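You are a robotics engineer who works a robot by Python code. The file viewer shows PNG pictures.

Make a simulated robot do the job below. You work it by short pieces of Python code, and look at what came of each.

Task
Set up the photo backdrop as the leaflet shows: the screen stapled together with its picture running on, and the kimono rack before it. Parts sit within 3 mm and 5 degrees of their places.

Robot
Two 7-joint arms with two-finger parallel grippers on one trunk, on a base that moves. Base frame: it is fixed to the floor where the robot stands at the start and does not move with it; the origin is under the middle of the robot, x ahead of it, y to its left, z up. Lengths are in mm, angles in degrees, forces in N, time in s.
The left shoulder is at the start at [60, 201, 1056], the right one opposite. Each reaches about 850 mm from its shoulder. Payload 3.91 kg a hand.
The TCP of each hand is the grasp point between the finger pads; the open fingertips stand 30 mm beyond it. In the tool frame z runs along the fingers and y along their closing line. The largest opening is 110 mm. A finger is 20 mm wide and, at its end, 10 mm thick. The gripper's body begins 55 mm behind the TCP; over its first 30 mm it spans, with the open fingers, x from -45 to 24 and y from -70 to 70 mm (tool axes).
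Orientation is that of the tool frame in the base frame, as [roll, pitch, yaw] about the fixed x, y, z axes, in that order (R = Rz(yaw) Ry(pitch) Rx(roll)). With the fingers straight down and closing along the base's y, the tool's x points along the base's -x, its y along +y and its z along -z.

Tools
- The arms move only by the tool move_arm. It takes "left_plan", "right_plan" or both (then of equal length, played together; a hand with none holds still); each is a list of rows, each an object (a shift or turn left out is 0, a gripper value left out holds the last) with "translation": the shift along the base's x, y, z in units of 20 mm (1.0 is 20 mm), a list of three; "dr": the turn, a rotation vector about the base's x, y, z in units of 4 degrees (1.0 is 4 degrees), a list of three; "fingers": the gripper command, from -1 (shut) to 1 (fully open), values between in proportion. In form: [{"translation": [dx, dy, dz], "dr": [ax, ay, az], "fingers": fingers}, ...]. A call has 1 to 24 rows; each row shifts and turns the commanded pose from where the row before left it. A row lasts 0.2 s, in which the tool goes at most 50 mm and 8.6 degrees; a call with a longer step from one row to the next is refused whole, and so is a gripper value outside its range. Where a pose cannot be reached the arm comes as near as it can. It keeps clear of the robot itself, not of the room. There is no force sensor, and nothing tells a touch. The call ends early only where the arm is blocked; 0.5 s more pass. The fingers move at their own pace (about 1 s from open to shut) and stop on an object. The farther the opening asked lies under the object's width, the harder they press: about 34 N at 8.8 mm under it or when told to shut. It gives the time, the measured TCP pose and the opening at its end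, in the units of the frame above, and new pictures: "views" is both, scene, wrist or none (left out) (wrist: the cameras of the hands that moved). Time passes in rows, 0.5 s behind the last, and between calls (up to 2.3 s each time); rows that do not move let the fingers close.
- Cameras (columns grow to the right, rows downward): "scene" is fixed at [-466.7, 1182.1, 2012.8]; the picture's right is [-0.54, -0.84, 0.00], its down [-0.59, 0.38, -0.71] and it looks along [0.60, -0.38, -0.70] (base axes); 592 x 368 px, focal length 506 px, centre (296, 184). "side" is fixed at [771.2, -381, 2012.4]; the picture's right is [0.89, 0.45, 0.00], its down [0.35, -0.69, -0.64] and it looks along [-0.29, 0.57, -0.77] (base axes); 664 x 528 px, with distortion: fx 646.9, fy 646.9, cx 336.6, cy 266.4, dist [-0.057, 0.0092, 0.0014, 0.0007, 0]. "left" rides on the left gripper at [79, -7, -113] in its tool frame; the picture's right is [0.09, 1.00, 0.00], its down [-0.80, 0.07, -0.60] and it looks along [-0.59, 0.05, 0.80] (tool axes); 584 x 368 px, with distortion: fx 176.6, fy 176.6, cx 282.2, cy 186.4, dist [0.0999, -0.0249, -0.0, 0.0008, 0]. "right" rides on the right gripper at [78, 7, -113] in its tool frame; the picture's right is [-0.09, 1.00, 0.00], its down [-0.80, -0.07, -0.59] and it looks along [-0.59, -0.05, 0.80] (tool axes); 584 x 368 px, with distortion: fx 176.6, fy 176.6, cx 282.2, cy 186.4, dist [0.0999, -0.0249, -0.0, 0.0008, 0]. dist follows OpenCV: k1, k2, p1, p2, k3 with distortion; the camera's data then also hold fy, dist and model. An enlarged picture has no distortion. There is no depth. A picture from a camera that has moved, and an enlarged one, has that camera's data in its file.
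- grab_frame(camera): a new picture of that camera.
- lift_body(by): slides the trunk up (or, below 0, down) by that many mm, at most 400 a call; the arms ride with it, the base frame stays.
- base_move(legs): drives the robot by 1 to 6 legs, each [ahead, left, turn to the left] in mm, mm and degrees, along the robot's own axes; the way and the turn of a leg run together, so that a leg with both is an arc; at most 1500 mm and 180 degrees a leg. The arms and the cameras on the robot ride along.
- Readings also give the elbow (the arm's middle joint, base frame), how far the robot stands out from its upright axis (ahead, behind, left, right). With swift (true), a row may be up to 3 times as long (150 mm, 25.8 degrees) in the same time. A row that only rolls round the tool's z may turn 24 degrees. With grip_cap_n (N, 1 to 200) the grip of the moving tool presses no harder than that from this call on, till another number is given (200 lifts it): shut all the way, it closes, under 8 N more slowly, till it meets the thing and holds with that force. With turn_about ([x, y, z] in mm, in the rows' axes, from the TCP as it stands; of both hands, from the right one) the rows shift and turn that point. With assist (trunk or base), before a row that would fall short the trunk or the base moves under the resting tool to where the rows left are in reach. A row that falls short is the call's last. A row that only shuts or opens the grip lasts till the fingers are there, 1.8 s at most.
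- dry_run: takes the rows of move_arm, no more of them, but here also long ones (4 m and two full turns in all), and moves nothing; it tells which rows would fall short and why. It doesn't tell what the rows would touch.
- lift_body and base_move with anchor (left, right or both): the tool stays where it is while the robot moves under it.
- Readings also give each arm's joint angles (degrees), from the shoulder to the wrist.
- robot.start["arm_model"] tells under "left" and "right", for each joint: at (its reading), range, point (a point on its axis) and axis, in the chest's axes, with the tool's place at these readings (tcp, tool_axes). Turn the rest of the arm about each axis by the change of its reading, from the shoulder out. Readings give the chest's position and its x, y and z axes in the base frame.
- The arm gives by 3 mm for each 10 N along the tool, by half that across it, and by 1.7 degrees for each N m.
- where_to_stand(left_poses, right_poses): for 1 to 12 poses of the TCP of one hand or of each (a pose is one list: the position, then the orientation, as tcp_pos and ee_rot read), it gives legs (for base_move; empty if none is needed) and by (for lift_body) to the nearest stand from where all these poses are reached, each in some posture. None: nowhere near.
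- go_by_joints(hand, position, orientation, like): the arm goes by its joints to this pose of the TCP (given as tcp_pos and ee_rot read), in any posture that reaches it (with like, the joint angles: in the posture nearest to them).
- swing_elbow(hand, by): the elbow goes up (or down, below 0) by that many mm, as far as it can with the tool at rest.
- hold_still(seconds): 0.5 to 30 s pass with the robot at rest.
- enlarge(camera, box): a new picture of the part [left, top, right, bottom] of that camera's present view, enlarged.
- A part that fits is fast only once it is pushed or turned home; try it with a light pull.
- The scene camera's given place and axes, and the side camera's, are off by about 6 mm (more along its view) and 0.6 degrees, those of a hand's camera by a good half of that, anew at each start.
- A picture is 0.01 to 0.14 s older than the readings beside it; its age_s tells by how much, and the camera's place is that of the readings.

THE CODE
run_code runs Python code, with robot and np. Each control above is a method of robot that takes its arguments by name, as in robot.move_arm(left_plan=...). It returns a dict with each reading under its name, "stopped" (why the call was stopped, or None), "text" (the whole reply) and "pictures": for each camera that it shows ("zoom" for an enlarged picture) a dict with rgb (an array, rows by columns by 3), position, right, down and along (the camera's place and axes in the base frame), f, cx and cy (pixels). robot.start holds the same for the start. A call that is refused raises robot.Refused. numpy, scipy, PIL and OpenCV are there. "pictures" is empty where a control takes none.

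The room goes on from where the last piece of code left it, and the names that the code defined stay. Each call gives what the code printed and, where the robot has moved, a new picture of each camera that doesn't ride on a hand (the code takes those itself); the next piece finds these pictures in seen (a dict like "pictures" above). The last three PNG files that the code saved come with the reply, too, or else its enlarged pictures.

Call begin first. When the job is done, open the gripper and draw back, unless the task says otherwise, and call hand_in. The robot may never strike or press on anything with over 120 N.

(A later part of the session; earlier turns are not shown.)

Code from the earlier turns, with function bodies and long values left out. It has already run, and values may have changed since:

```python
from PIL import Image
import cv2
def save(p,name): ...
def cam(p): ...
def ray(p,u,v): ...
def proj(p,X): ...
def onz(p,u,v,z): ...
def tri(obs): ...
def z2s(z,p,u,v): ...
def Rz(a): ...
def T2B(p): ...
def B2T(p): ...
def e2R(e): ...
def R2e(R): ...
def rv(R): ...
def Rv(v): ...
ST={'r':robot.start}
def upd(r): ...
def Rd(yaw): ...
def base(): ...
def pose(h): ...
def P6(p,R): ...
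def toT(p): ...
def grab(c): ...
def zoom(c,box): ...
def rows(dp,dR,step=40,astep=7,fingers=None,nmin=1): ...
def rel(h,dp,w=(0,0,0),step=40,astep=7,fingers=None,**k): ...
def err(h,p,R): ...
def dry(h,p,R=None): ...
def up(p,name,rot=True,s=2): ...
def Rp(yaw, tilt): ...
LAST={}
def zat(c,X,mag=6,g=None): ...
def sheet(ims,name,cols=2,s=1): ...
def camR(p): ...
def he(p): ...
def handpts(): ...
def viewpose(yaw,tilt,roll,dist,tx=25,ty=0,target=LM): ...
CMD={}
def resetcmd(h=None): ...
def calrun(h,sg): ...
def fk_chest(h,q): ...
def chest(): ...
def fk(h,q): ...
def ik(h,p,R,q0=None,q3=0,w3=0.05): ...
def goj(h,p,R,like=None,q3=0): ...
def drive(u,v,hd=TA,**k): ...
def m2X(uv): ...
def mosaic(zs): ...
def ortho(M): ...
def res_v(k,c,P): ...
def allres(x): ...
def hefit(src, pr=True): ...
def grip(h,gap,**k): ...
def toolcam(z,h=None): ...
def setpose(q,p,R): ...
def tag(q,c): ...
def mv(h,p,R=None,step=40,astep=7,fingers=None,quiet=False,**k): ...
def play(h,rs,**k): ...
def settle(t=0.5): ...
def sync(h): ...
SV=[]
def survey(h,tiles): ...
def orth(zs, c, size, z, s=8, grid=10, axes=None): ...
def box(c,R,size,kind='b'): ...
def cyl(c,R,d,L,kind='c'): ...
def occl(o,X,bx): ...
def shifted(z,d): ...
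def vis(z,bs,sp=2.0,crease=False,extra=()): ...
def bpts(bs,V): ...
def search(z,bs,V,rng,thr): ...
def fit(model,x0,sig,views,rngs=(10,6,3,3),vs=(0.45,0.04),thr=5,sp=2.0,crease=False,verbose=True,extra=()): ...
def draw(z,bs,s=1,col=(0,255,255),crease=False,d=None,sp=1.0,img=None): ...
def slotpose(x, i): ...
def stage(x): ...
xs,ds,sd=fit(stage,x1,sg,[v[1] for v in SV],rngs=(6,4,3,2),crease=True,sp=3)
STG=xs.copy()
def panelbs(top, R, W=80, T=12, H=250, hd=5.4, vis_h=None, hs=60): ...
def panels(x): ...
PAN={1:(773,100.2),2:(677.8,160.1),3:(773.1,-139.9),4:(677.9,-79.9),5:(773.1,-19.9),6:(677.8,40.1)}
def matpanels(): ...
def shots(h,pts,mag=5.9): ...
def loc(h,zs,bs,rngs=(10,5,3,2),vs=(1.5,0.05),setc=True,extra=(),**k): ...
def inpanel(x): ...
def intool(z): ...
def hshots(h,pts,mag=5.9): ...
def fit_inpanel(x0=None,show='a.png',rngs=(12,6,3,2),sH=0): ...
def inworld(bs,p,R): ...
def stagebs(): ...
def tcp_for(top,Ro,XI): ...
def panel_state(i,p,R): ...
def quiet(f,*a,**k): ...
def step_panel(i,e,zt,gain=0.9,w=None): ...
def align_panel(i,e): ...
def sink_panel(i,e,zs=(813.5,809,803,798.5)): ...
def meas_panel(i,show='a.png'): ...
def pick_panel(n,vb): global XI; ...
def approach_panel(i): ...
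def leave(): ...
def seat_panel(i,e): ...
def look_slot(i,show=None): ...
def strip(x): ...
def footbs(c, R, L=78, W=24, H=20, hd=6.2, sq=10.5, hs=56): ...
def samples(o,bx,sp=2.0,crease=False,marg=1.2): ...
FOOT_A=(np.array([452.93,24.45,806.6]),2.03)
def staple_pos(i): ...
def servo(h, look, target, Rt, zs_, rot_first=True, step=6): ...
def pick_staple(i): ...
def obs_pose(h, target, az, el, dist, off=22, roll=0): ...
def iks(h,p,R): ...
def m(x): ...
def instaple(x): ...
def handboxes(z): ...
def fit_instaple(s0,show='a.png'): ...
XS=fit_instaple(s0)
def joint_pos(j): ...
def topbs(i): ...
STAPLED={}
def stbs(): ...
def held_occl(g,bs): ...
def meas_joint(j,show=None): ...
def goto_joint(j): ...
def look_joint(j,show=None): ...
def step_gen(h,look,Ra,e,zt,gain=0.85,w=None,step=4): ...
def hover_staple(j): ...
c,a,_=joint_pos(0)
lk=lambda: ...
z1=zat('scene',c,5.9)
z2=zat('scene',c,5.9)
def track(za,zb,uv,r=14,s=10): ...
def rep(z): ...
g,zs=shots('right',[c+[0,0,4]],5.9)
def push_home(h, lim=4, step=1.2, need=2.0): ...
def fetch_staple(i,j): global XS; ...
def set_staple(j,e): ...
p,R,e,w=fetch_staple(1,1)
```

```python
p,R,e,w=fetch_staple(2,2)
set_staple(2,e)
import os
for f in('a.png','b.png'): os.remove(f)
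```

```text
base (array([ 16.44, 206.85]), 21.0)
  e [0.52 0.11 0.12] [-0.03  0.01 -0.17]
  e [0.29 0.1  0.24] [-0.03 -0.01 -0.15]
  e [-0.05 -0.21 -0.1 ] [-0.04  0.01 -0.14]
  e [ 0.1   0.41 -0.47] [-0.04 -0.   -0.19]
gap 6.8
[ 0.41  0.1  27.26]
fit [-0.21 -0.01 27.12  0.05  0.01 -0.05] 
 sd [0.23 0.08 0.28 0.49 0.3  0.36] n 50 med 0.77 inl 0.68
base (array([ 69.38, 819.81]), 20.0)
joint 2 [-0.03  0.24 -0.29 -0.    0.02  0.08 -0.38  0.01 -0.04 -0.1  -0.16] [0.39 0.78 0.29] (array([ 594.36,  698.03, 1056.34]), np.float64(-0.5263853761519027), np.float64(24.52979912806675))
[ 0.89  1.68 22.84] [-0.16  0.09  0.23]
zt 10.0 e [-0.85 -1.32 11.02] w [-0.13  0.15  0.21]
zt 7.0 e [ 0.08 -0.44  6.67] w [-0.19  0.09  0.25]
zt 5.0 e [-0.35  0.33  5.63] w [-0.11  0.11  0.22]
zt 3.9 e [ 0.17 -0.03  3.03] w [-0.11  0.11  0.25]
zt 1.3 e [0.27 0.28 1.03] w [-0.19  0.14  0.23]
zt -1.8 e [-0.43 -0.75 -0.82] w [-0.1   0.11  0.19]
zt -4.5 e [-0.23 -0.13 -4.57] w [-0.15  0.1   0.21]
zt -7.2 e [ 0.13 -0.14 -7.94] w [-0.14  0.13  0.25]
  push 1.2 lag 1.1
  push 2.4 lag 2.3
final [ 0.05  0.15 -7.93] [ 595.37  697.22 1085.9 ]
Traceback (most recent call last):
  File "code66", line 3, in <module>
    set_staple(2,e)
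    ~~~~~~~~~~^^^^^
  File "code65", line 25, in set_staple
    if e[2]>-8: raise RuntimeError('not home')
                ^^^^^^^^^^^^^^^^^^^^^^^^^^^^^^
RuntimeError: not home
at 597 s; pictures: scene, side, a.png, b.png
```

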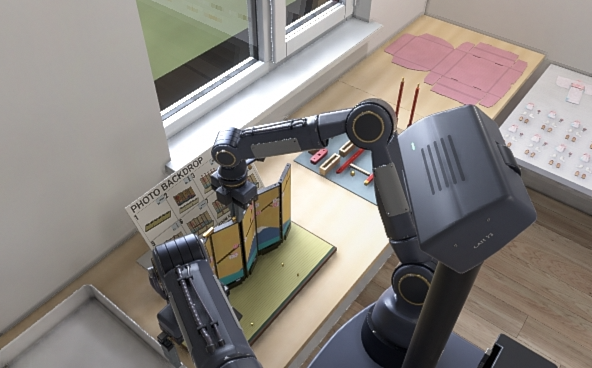

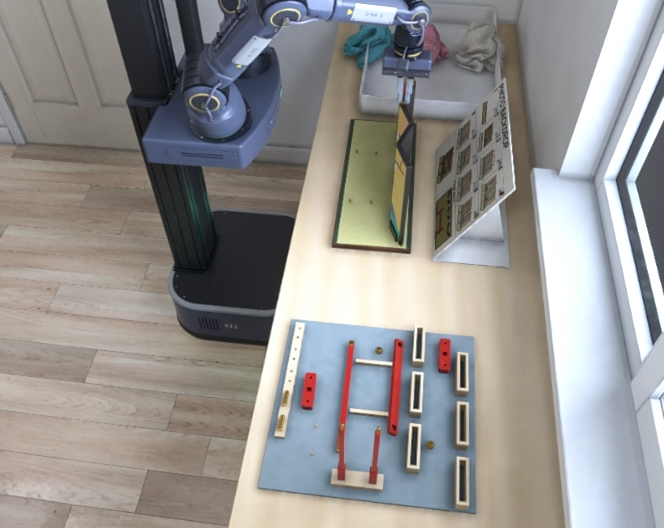

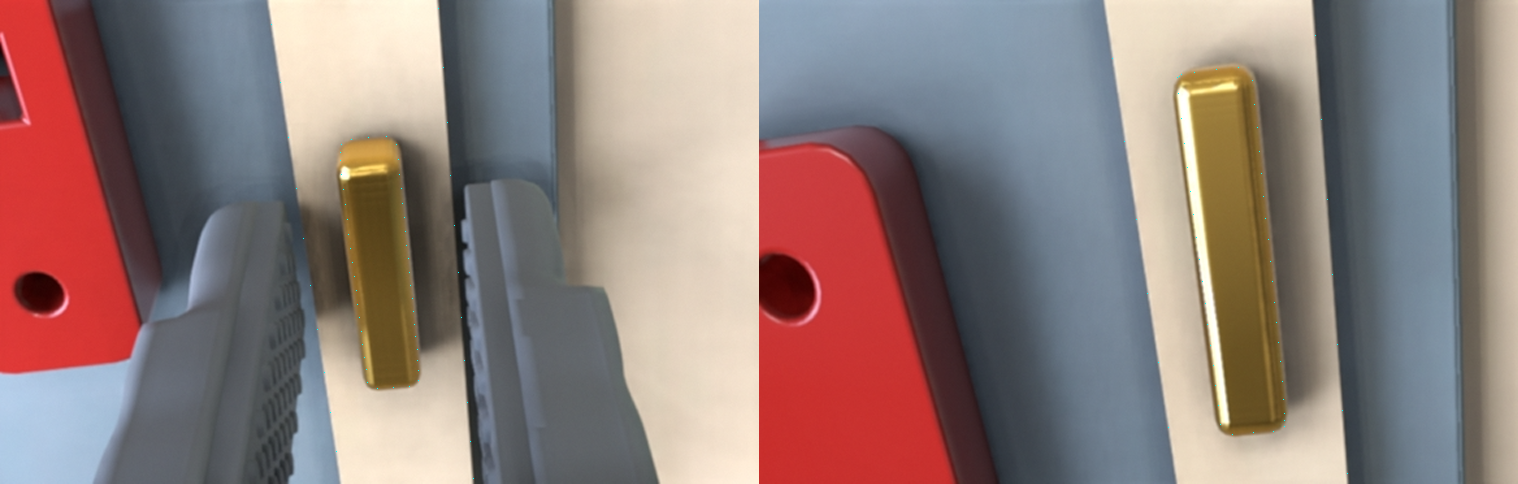

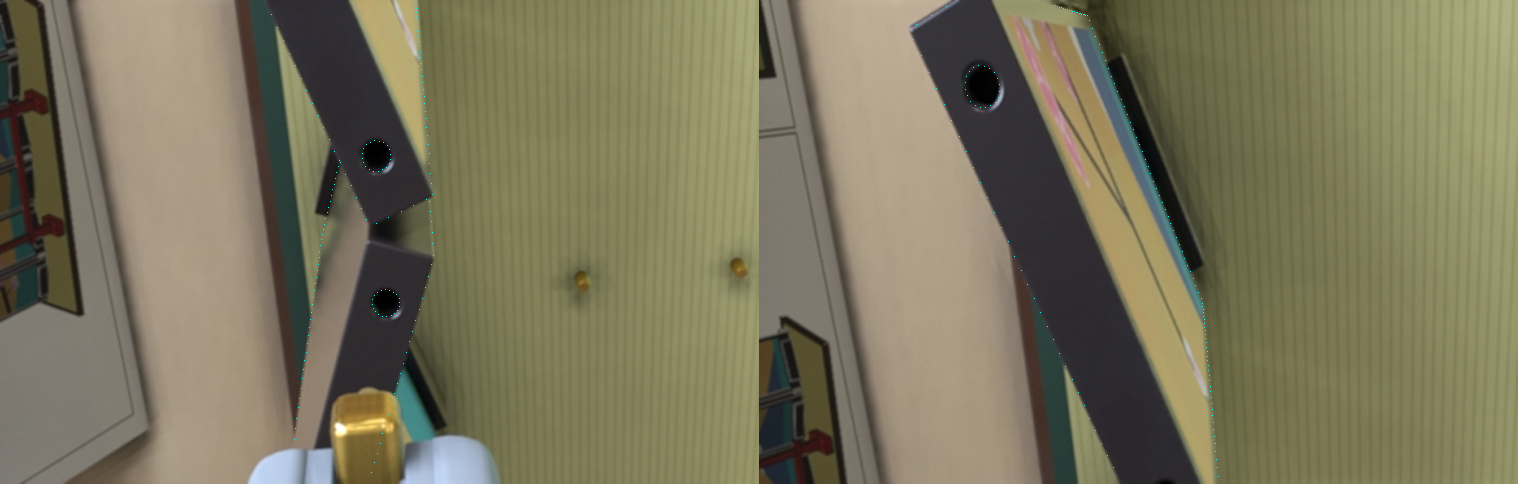

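```python
c,a,_=joint_pos(2)
grip('right',22); rel('right',[0,0,30],step=10); STAPLED[2]=(c+[0,0,4],a); sync('right')
mv('right',[540,700,1160],Rp(45,0),quiet=True); grip('right',100)
mv('right',[505,715,1125],Rp(0,32),quiet=True); settle()
g,zs=shots('right',[c+[0,0,4],STAPLED[1][0]],5.9); sheet([z['rgb'][::-1,::-1] for z in zs[::-1]],'a.png',2,1.3)
mv('right',[490,700,1170],Rp(0,0),quiet=True); mv('right',[490,670,1170],Rp(90,0))
```

```text
right at [ 489.68  670.88 1167.7 ] err [-0.32  0.88 -2.3 ] [-0.2  0.4 -0.2] q [-10.  16.  13.  96. -23.  78. -60.]
at 608 s; pictures: scene, side, a.png
```

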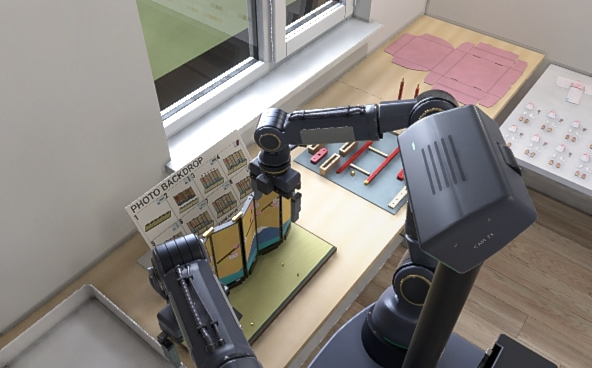

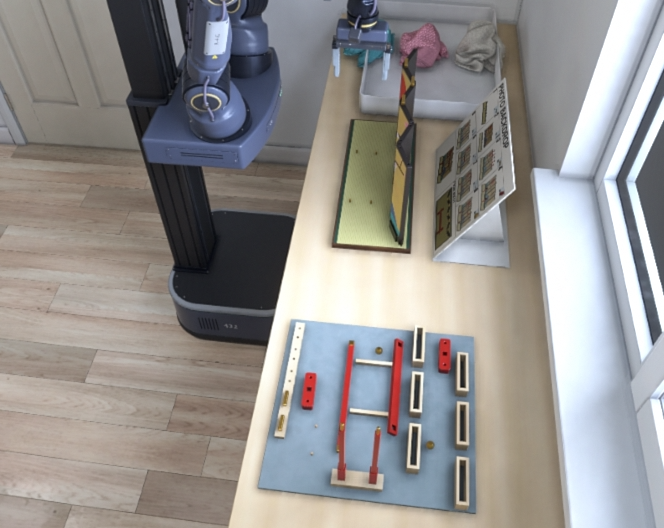

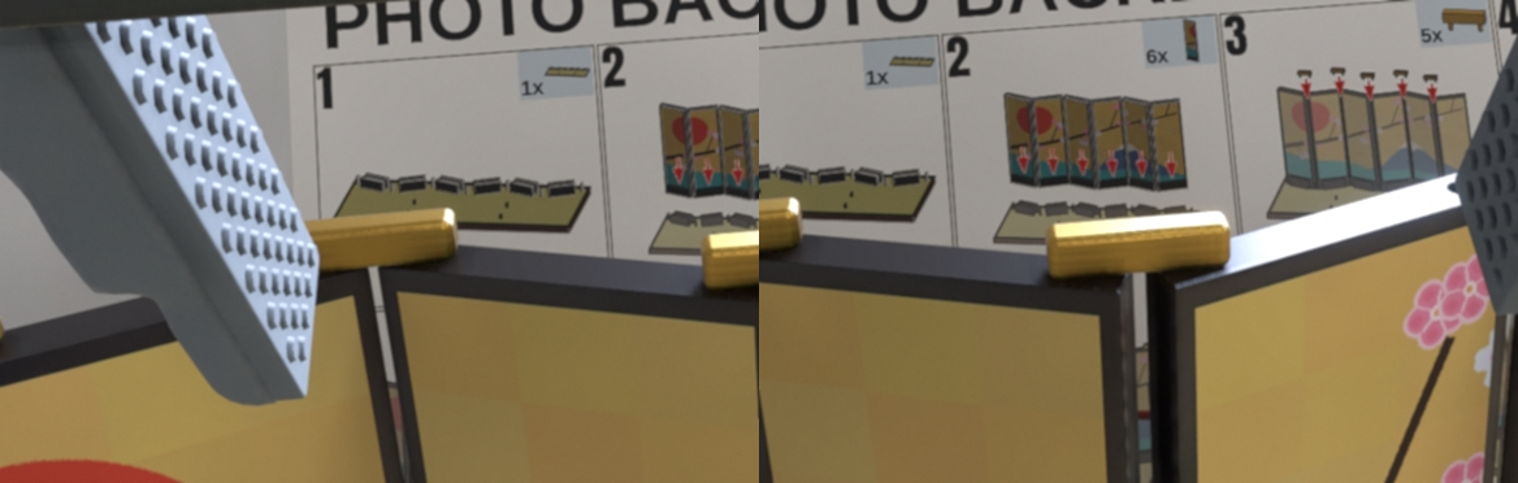

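```python
def set_staple(j,e):
    c,a,_=joint_pos(j); lk=lambda:look_joint(j)
    for zt in(-1.8,-4.5,-6.8):
        z0=pose('right')[0][2]; dz=zt-e[2]
        p,R,e,w=step_gen('right',lk,Rz(a),e,zt,gain=0.3)
        lag=pose('right')[0][2]-z0-dz
        if lag>1.6 and zt>-6: raise RuntimeError('held up %.1f'%lag)
    d=push_home('right'); p,R,e,w=lk(); print('final',e,pose('right')[0])
    if e[2]>-7.3: raise RuntimeError('not home')
    CMD['right']=[p,R]; grip('right',22); rel('right',[0,0,30],step=10); STAPLED[j]=(c+[0,0,4],a)
    settle(); g,zs=shots('right',[c],5.9); LAST['s%d'%j]=zs[0]
    leave()
p,R,e,w=fetch_staple(3,3)
set_staple(3,e)
p,R,e,w=fetch_staple(4,4)
set_staple(4,e)
for f in('a.png','b.png'): os.remove(f)
sheet([LAST['s3'],LAST['s4']],'c.png',2,1.3)
```

```text
base (array([ 16.24, 153.08]), 19.9)
  e [0.41 0.22 1.36] [-0.06  0.02  0.2 ]
  e [-0.21 -0.    0.28] [-0.04  0.05  0.21]
  e [ 0.06  0.03 -0.82] [-0.06  0.04  0.2 ]
  e [0.01 0.01 0.12] [-0.06  0.04  0.19]
gap 6.5
[ 0.01  0.01 27.85]
fit [-0.08 -0.01 27.82  0.03  0.02 -0.41] 
 sd [0.22 0.07 0.28 0.48 0.3  0.33] n 49 med 0.55 inl 0.76
base (array([ 71.8, 740.5]), 19.8)
joint 3 [-0.01 -0.12 -0.01  0.09  0.04 -0.13  0.23 -0.32 -0.31 -0.01 -0.02] [-0.32  0.91  0.13] (array([ 615.85,  617.53, 1056.39]), np.float64(2.0405687138704613), np.float64(24.270205781841618))
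[ 0.65  1.12 19.57] [-0.18  0.12 -0.11]
zt 10.0 e [-0.74  0.08 10.78] w [ 0.16 -0.22 -0.11]
zt 6.8 e [ 0.04 -0.42  6.55] w [ 0.19 -0.19 -0.11]
zt 4.8 e [ 0.12 -0.26  4.98] w [ 0.19 -0.17 -0.07]
zt 3.3 e [-0.14  0.19  3.36] w [ 0.17 -0.22 -0.16]
zt 1.7 e [ 0.05 -0.11  1.58] w [ 0.2  -0.24 -0.07]
zt -1.8 e [ 0.27  0.04 -2.09] w [ 0.16 -0.24 -0.12]
zt -4.5 e [-0.35 -0.52 -4.58] w [ 0.17 -0.23 -0.13]
zt -6.8 e [-0.27 -0.48 -6.83] w [ 0.21 -0.21 -0.17]
  push 1.2 lag 0.5
  push 2.4 lag 0.7
  push 3.6 lag 1.0
  push 4.8 lag 2.2
final [ 0.03 -0.18 -9.46] [ 616.13  617.72 1087.5 ]
base (array([13.2 , 85.97]), 19.6)
  e [-0.56  0.16 -0.91] [-0.05  0.02 -0.03]
  e [ 0.32 -0.32  0.9 ] [-0.13  0.02 -0.01]
  e [ 0.49 -0.16  0.22] [-0.09  0.02 -0.05]
  e [-0.19  0.07 -0.08] [-0.08 -0.01  0.  ]
gap 7.1
[ 0.07 -0.19 27.65]
fit [-0.05 -0.02 27.62 -0.    0.03 -0.34] 
 sd [0.2  0.07 0.28 0.48 0.3  0.32] n 55 med 0.60 inl 0.73
base (array([ 65.1 , 665.68]), 19.8)
joint 4 [-0.02  0.17 -0.01 -0.16 -0.    0.07 -0.13 -0.1   0.12  0.05 -0.1 ] [-0.11  0.32  0.18] (array([ 596.64,  536.72, 1056.44]), np.float64(0.049235584936382054), np.float64(24.077288261607166))
[-1.11  0.43 20.78] [-0.08 -0.22  0.25]
zt 10.0 e [ 1.28 -0.35 10.76] w [-0.06 -0.17 -0.3 ]
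zt 6.8 e [-0.26  0.16  7.08] w [-0.07 -0.19 -0.29]
zt 3.1 e [-0.31  0.4   3.25] w [-0.03 -0.2  -0.24]
zt 1.6 e [0.03 0.07 1.41] w [-0.07 -0.2  -0.25]
zt -1.8 e [ 0.52 -0.3  -2.19] w [-0.1  -0.18 -0.26]
zt -4.5 e [-0.68 -0.47 -3.01] w [-0.02 -0.15 -0.28]
zt -6.8 e [-0.62  0.61 -5.42] w [-0.05 -0.17 -0.27]
  push 1.2 lag 0.8
  push 2.4 lag 1.7
  push 3.6 lag 2.9
final [-0.36  0.33 -5.88] [ 596.54  537.59 1087.2 ]
Traceback (most recent call last):
  File "code68", line 17, in <module>
    set_staple(4,e)
    ~~~~~~~~~~^^^^^
  File "code68", line 10, in set_staple
    if e[2]>-7.3: raise RuntimeError('not home')
                  ^^^^^^^^^^^^^^^^^^^^^^^^^^^^^^
RuntimeError: not home
at 695 s; pictures: scene, side, a.png, b.png
```

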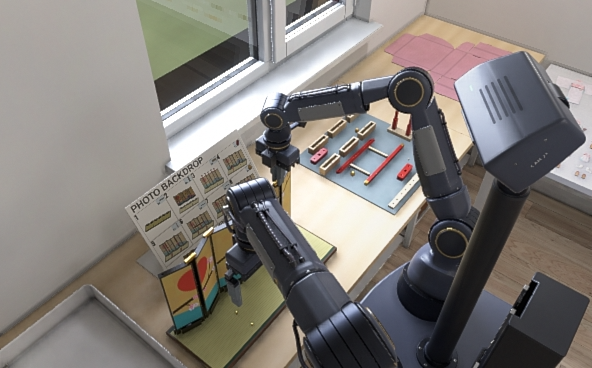

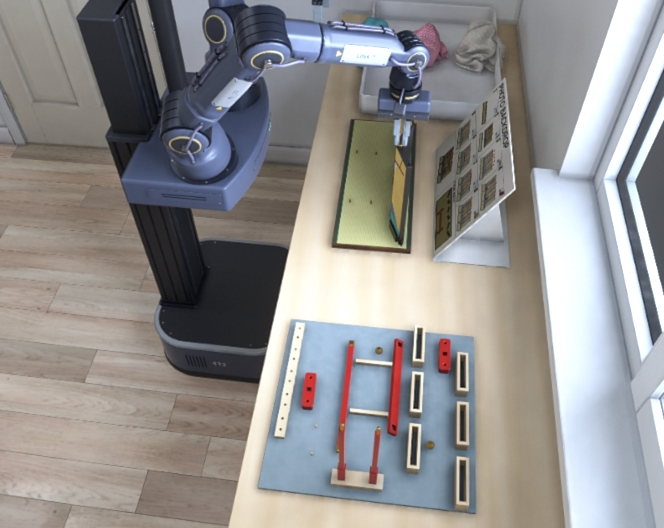

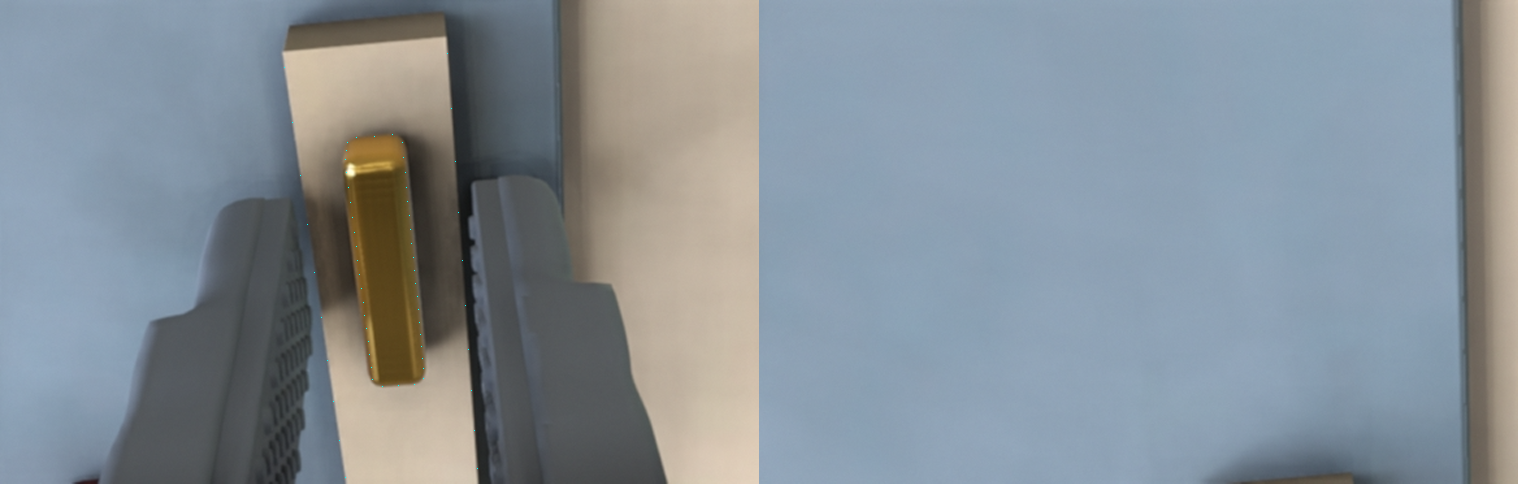

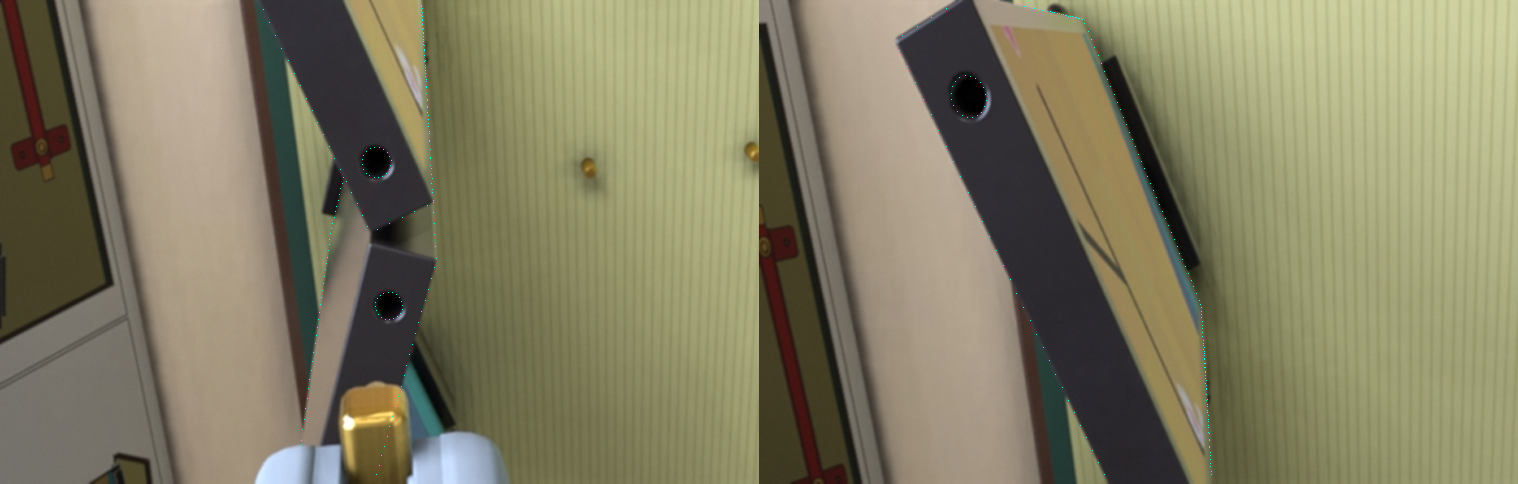

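```python
c,a,_=joint_pos(4)
grip('right',22); rel('right',[0,0,30],step=10); STAPLED[4]=(c+[0,0,4],a); sync('right')
mv('right',[540,540,1160],Rp(45,0),quiet=True); grip('right',110)
mv('right',[505,545,1125],Rp(0,32),quiet=True); settle()
g,zs=shots('right',[c+[0,0,4]],5.9); z1=zs[0]
mv('right',[520,605,1125],Rp(0,32),quiet=True); settle()
g,zs=shots('right',[STAPLED[3][0]],5.9); sheet([z['rgb'][::-1,::-1] for z in (zs[0],z1)],'a.png',2,1.3)
mv('right',[490,540,1170],Rp(0,0),quiet=True)
```

```text
at 705 s; pictures: scene, side, a.png
```

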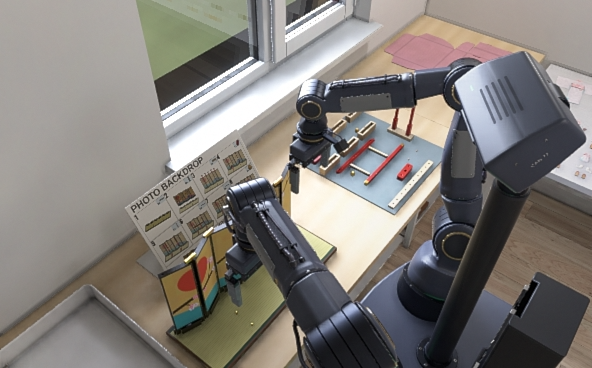

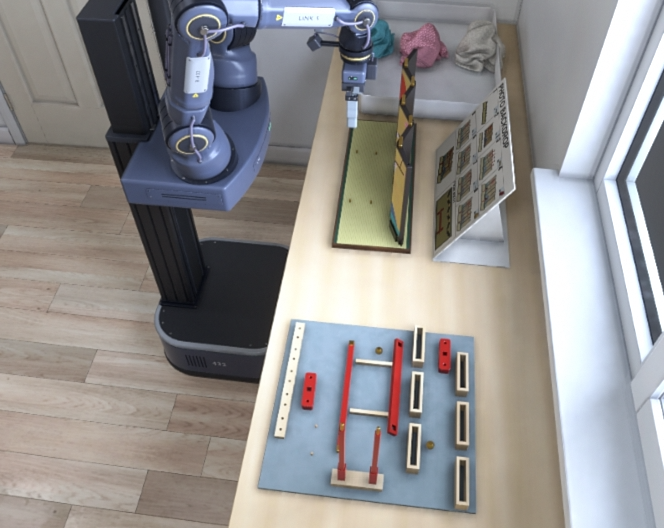

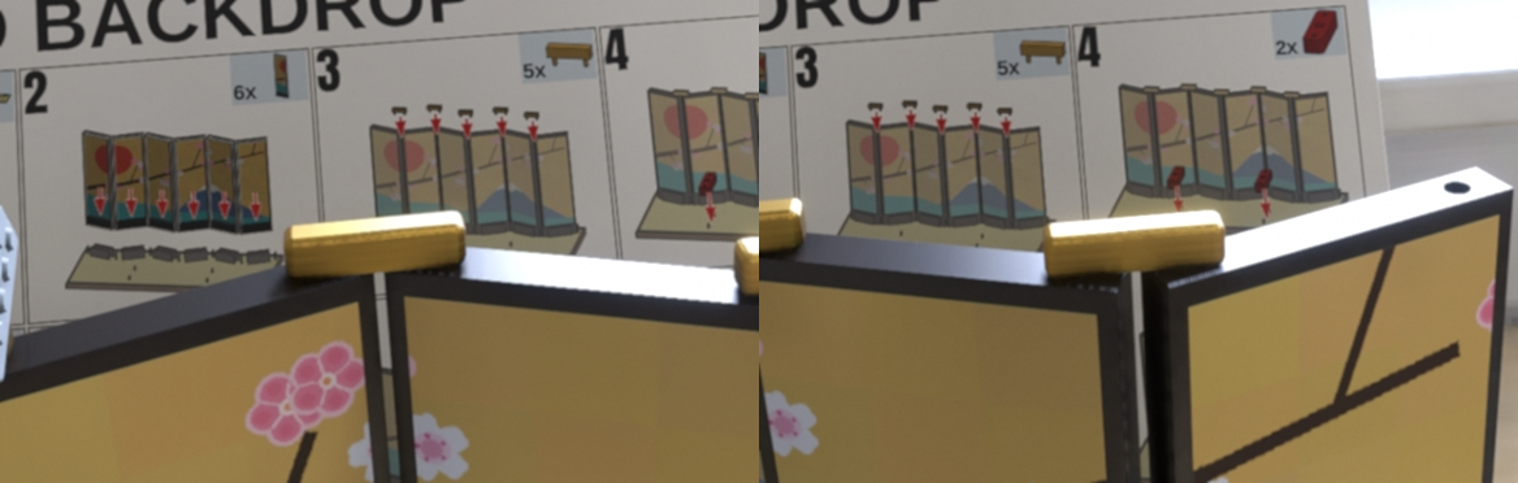

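```python
_s2=samples
def samples(o,bx,sp=2.0,crease=False,marg=1.2):
    if bx[3]=='f': # flat rectangle
        hs=bx[2]; L=[];T=[]
        for ax in(0,1):
            n=max(2,int(2*hs[ax]/max(sp,3))); t=np.linspace(-1,1,n)*(1-2/hs[ax])
            for s in(-1,1):
                l=np.zeros((n,3)); l[:,ax]=t; l[:,1-ax]=s; L.append(l); tt=np.zeros((n,3)); tt[:,ax]=1; T.append(tt)
        return np.concatenate(L),np.concatenate(T)
    return _s2(o,bx,sp,crease,marg)
_occl=occl
def occl(o,X,bx): return np.zeros(len(X),bool) if bx[3]=='f' else _occl(o,X,bx)
SC0=np.r_[STG[:2],0]; RS=Rz(STG[2])
def tat(x): return [box(SC0+RS@[x[0],x[1],796.7],RS,[x[2],x[3],0.001],'f')]
SV2=[]
for k,(g,zs) in enumerate(SV):
    SV2.append([shifted(z,ds[k]) for z in zs])
sheet([orth(SV2[0],[600,470],[100,140],796.7,5),orth(SV2[4],[600,930],[100,140],796.7,5),orth(SV2[7],[460,500],[100,140],796.7,5),orth(SV2[5],[460,900],[100,140],796.7,5)],'a.png')
```

```text
at 705 s; pictures: a.png
```

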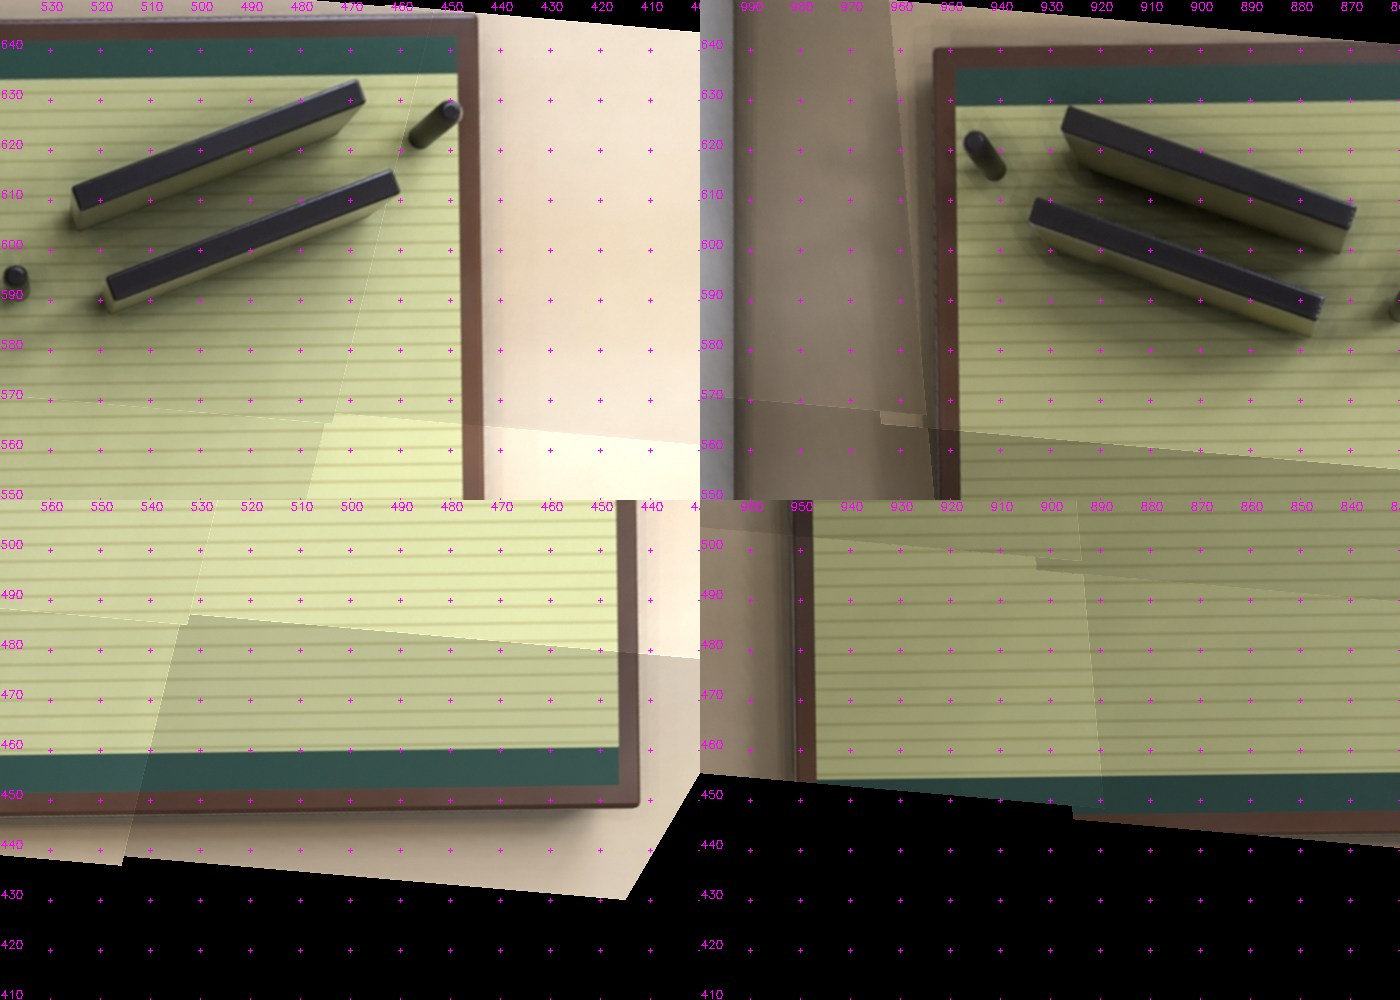

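```python
XT,d,sd=fit(lambda x:stage(STG)+tat(x),[-60,0,175,500.3],[1,1,1,1],[v[1] for v in SV],rngs=(6,3,2),crease=True,sp=5); print(d)
drive(100,280); sync('right'); sync('left')
RV=[]
TL4=[[x0,y0,x0+110,y0+69] for y0 in (15,80,135) for x0 in (125,230,335)]
for p in ([735,150,905],[740,20,905],[640,120,905],[640,0,905],[560,110,905]):
    mv('right',[p[0],p[1],CMD['right'][0][2]],Rp(0,0),quiet=True); mv('right',p,Rp(0,0),quiet=True); RV.append(survey('right',TL4))
sheet([orth(RV[i][1],[u,60],[130,330],803,4.5,10) for i,u in ((0,715),(1,715))],'a.png',1)
sheet([orth(RV[i][1],[u,50],[150,330],801,4.5,10) for i,u in ((2,595),(3,595))],'b.png',1)
```

```text
fit [-59.98  -0.01 174.82 500.17] 
 sd [0.03 0.07 0.07 0.14] n 2332 med 0.18 inl 0.92
[[ 0.19  0.27  0.04  0.   -0.01 -0.01]
 [-0.08  0.18 -0.4   0.01  0.01 -0.01]
 [-0.53  0.22  0.2   0.    0.02  0.  ]
 [ 0.53  0.41 -0.06  0.03 -0.01 -0.02]
 [ 0.25 -0.47  0.43 -0.02 -0.01 -0.  ]
 [-0.07 -0.68 -0.03 -0.02  0.    0.01]
 [-0.4   0.13 -0.19  0.    0.02  0.01]
 [ 0.4  -0.28 -0.06 -0.01 -0.01 -0.  ]]
base (array([105.96, 278.56]), 19.8)
at 720 s; pictures: scene, side, a.png, b.png
```

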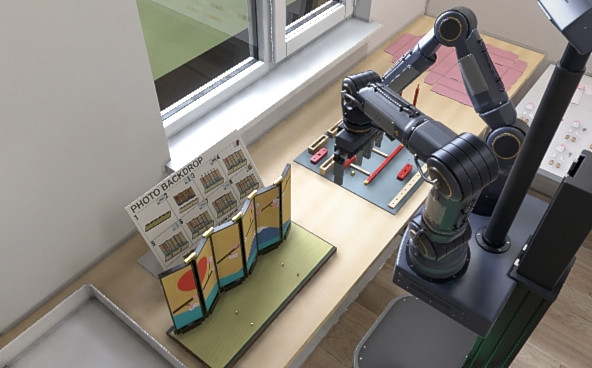

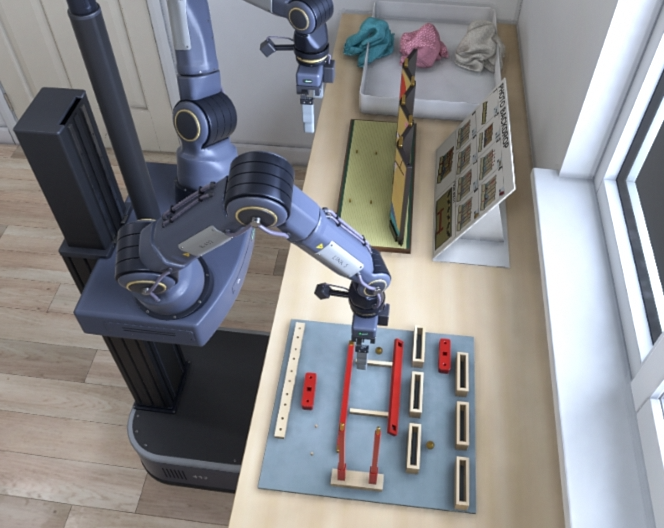

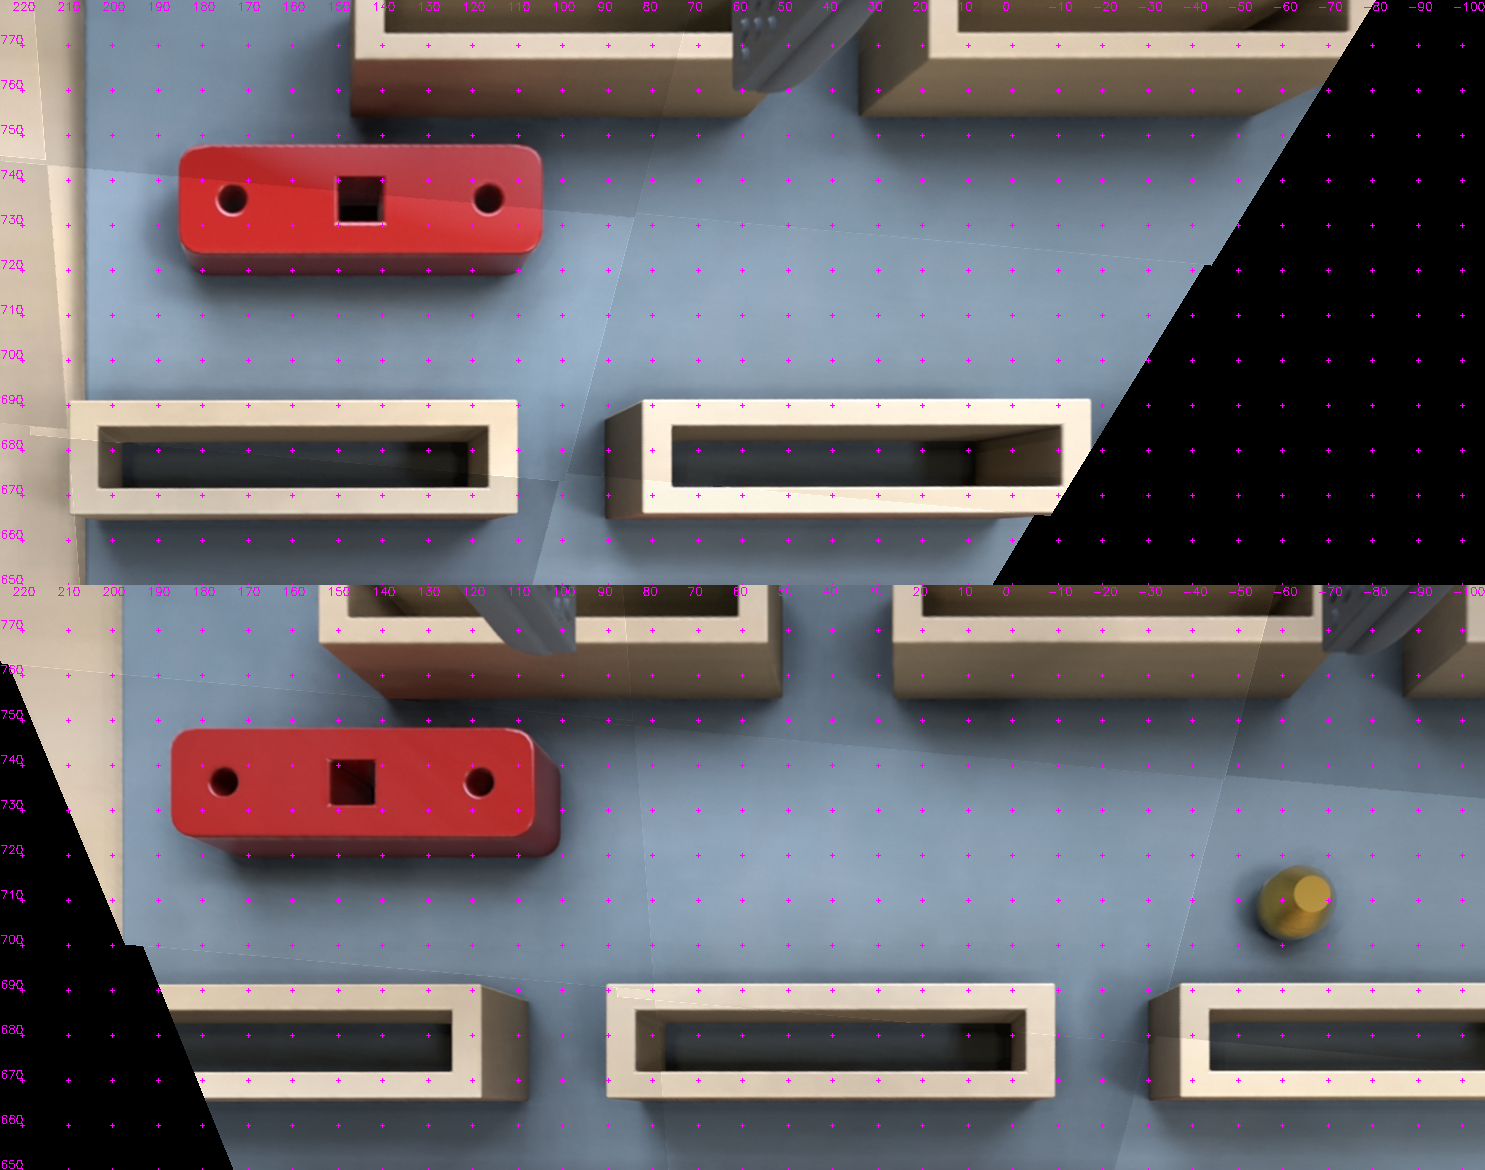

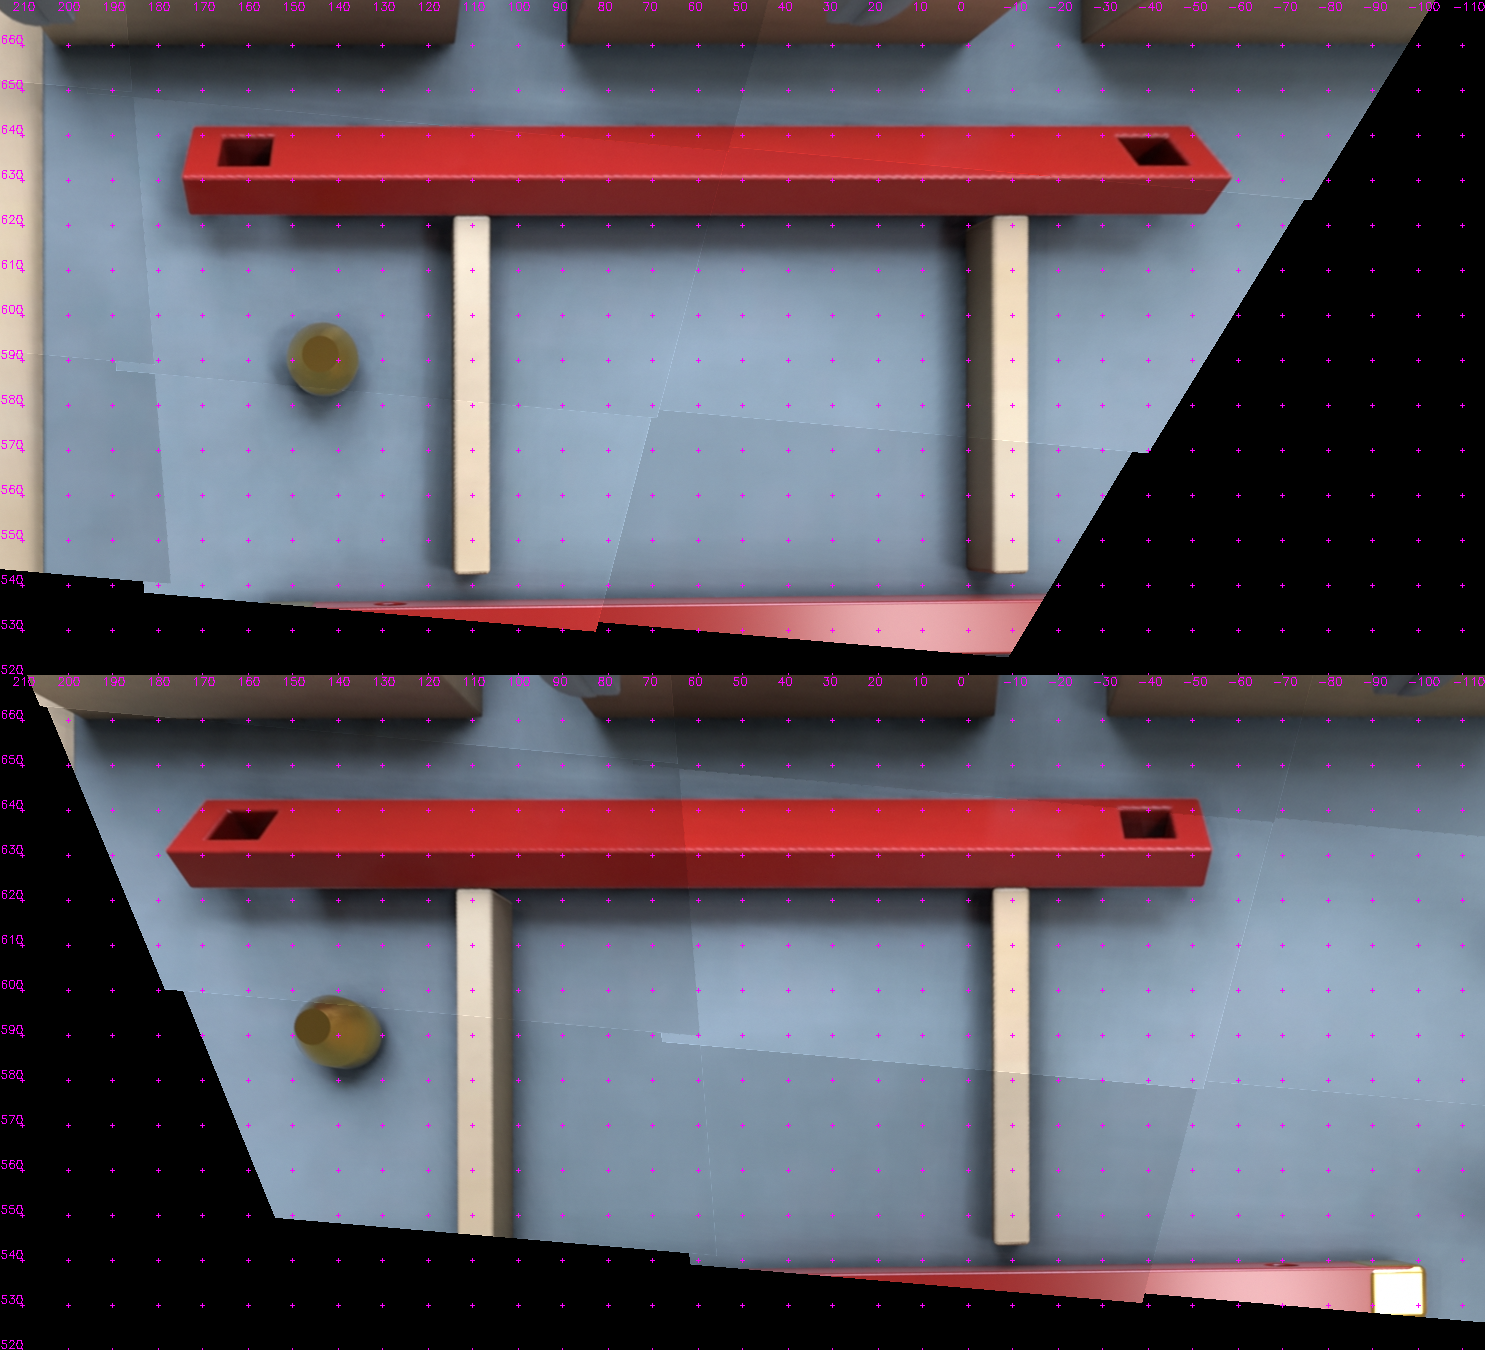

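```python
FT=dict(L=79.5,W=23.3,H=18.2,hd=6.2,sq=9.95)
def standbs(): return [box([*PAN[i],801.1],Rz(0.08),[23.8,94,25.6],'o') for i in PAN]
xf,d,sd=fit(lambda x:footbs(np.r_[x[:2],x[2]],Rz(x[3]),**FT),[734.3,145.2,806.6,0],[2,2,0.5,1],[RV[0][1],RV[1][1]],rngs=(8,4,2),extra=standbs())
FOOT_B=(xf[:3],xf[3])
def infoot(x,yaw): return footbs(np.array(x[:3]),Rp(yaw,0).T@Rv(x[3:6]),**FT)
def pick_foot(F,yaw,off,opening,ztip=792.5):
    global XF,FY
    c,a=F; Rt=Rp(yaw+a,0); t=c+Rz(a)@[0,off,0]; zt=ztip+30
    mv('right',[t[0],t[1],max(930,CMD['right'][0][2])],Rt,quiet=True); grip('right',opening); mv('right',[t[0],t[1],865],Rt,step=25,quiet=True)
    bs=footbs(c,Rz(a),**FT)
    def look():
        settle(); g,zs=shots('right',[c+[0,-20,-4],c+[0,20,-4]],5); LAST['zs']=zs
        return quiet(loc,'right',zs,bs,rngs=(14,7,3,2),vs=(1.2,0.04),setc=False,extra=standbs())
    p,R=servo('right',look,t,Rt,(850,838,zt))
    if np.abs(p-np.r_[t[:2],zt]).max()>1.6: raise RuntimeError('off')
    grip('right',0); settle(); print('gap',ST['r']['right_finger_gap'])
    rel('right',[0,0,15],step=5); rel('right',[0,0,55],step=20); settle()
    x0=R.T@(c-p); x0[1]=0; FY=yaw
    g,zs=hshots('right',[x0+[22,0,4],x0+[-20,0,0]],5.5); ts=[intool(z) for z in zs]
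    XF,d,sd=fit(lambda x:infoot(x,yaw),np.r_[x0,0,0,0],[1,0.4,0.7,0.7,0.5,0.7],[ts],rngs=(8,4,2),vs=None,sp=1.5)
    sheet([draw(t,infoot(XF,yaw),1.3,sp=1.5) for t in ts],'a.png')
mv('right',[560,110,980],Rp(0,0),quiet=True)
drive(15,200); sync('right'); sync('left')
pick_foot(FOOT_A,90,0,36)
```

```text
fit [734.83 145.02 806.66   0.09] 
 sd [0.35 0.35 0.35 0.11] n 338 med 0.45 inl 0.95
base (array([ 14.03, 203.15]), 19.8)
  e [ 1.57 -1.2  -1.03] [0.15 0.27 0.2 ]
  e [-0.5  -0.55  1.32] [0.22 0.26 0.14]
  e [-1.37  1.08 -1.25] [0.15 0.28 0.22]
gap 0.0
numpy/_core/fromnumeric.py:3860: RuntimeWarning: Mean of empty slice.
  return _methods._mean(a, axis=axis, dtype=dtype,
numpy/_core/_methods.py:144: RuntimeWarning: invalid value encountered in scalar divide
  ret = ret.dtype.type(ret / rcount)
fit [ 1.17  0.   14.64  0.    0.    0.  ] 
 sd [1.  0.4 0.7 0.7 0.5 0.7] n 0 med nan inl nan
at 737 s; pictures: scene, side, a.png
```

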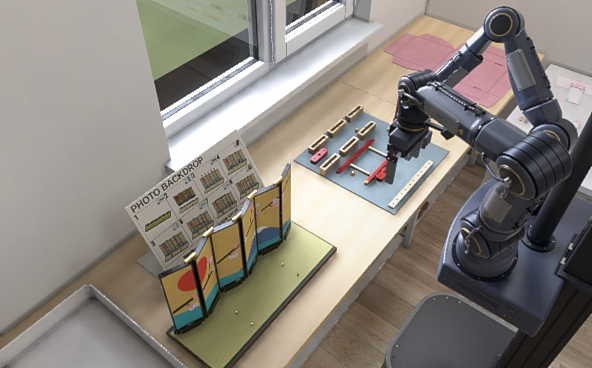

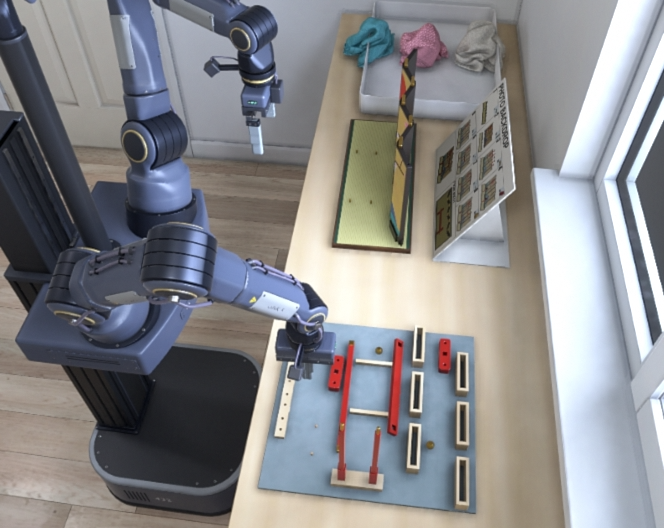

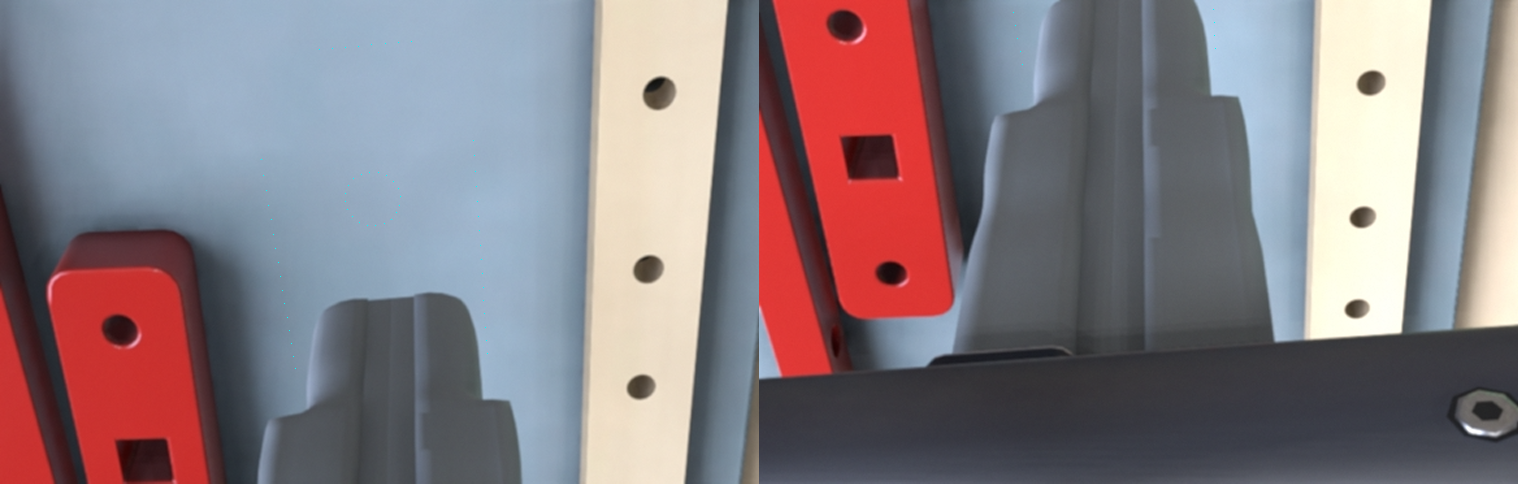

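```python
sheet(LAST['zs'],'a.png')
grip('right',60)
mv('right',[500,60,960],Rp(0,0),quiet=True); settle()
FV=[survey('right',TL4)]
mv('right',[570,100,905],Rp(0,0),quiet=True); FV.append(survey('right',TL4))
sheet([orth(FV[i][1],[520,50],[130,330],806.6,4.5,10) for i in (0,1)],'b.png',1)
up(zoom('side',[250,310,490,520]),'c.png')
```

```text
at 744 s; pictures: scene, side, a.png, b.png, c.png
```

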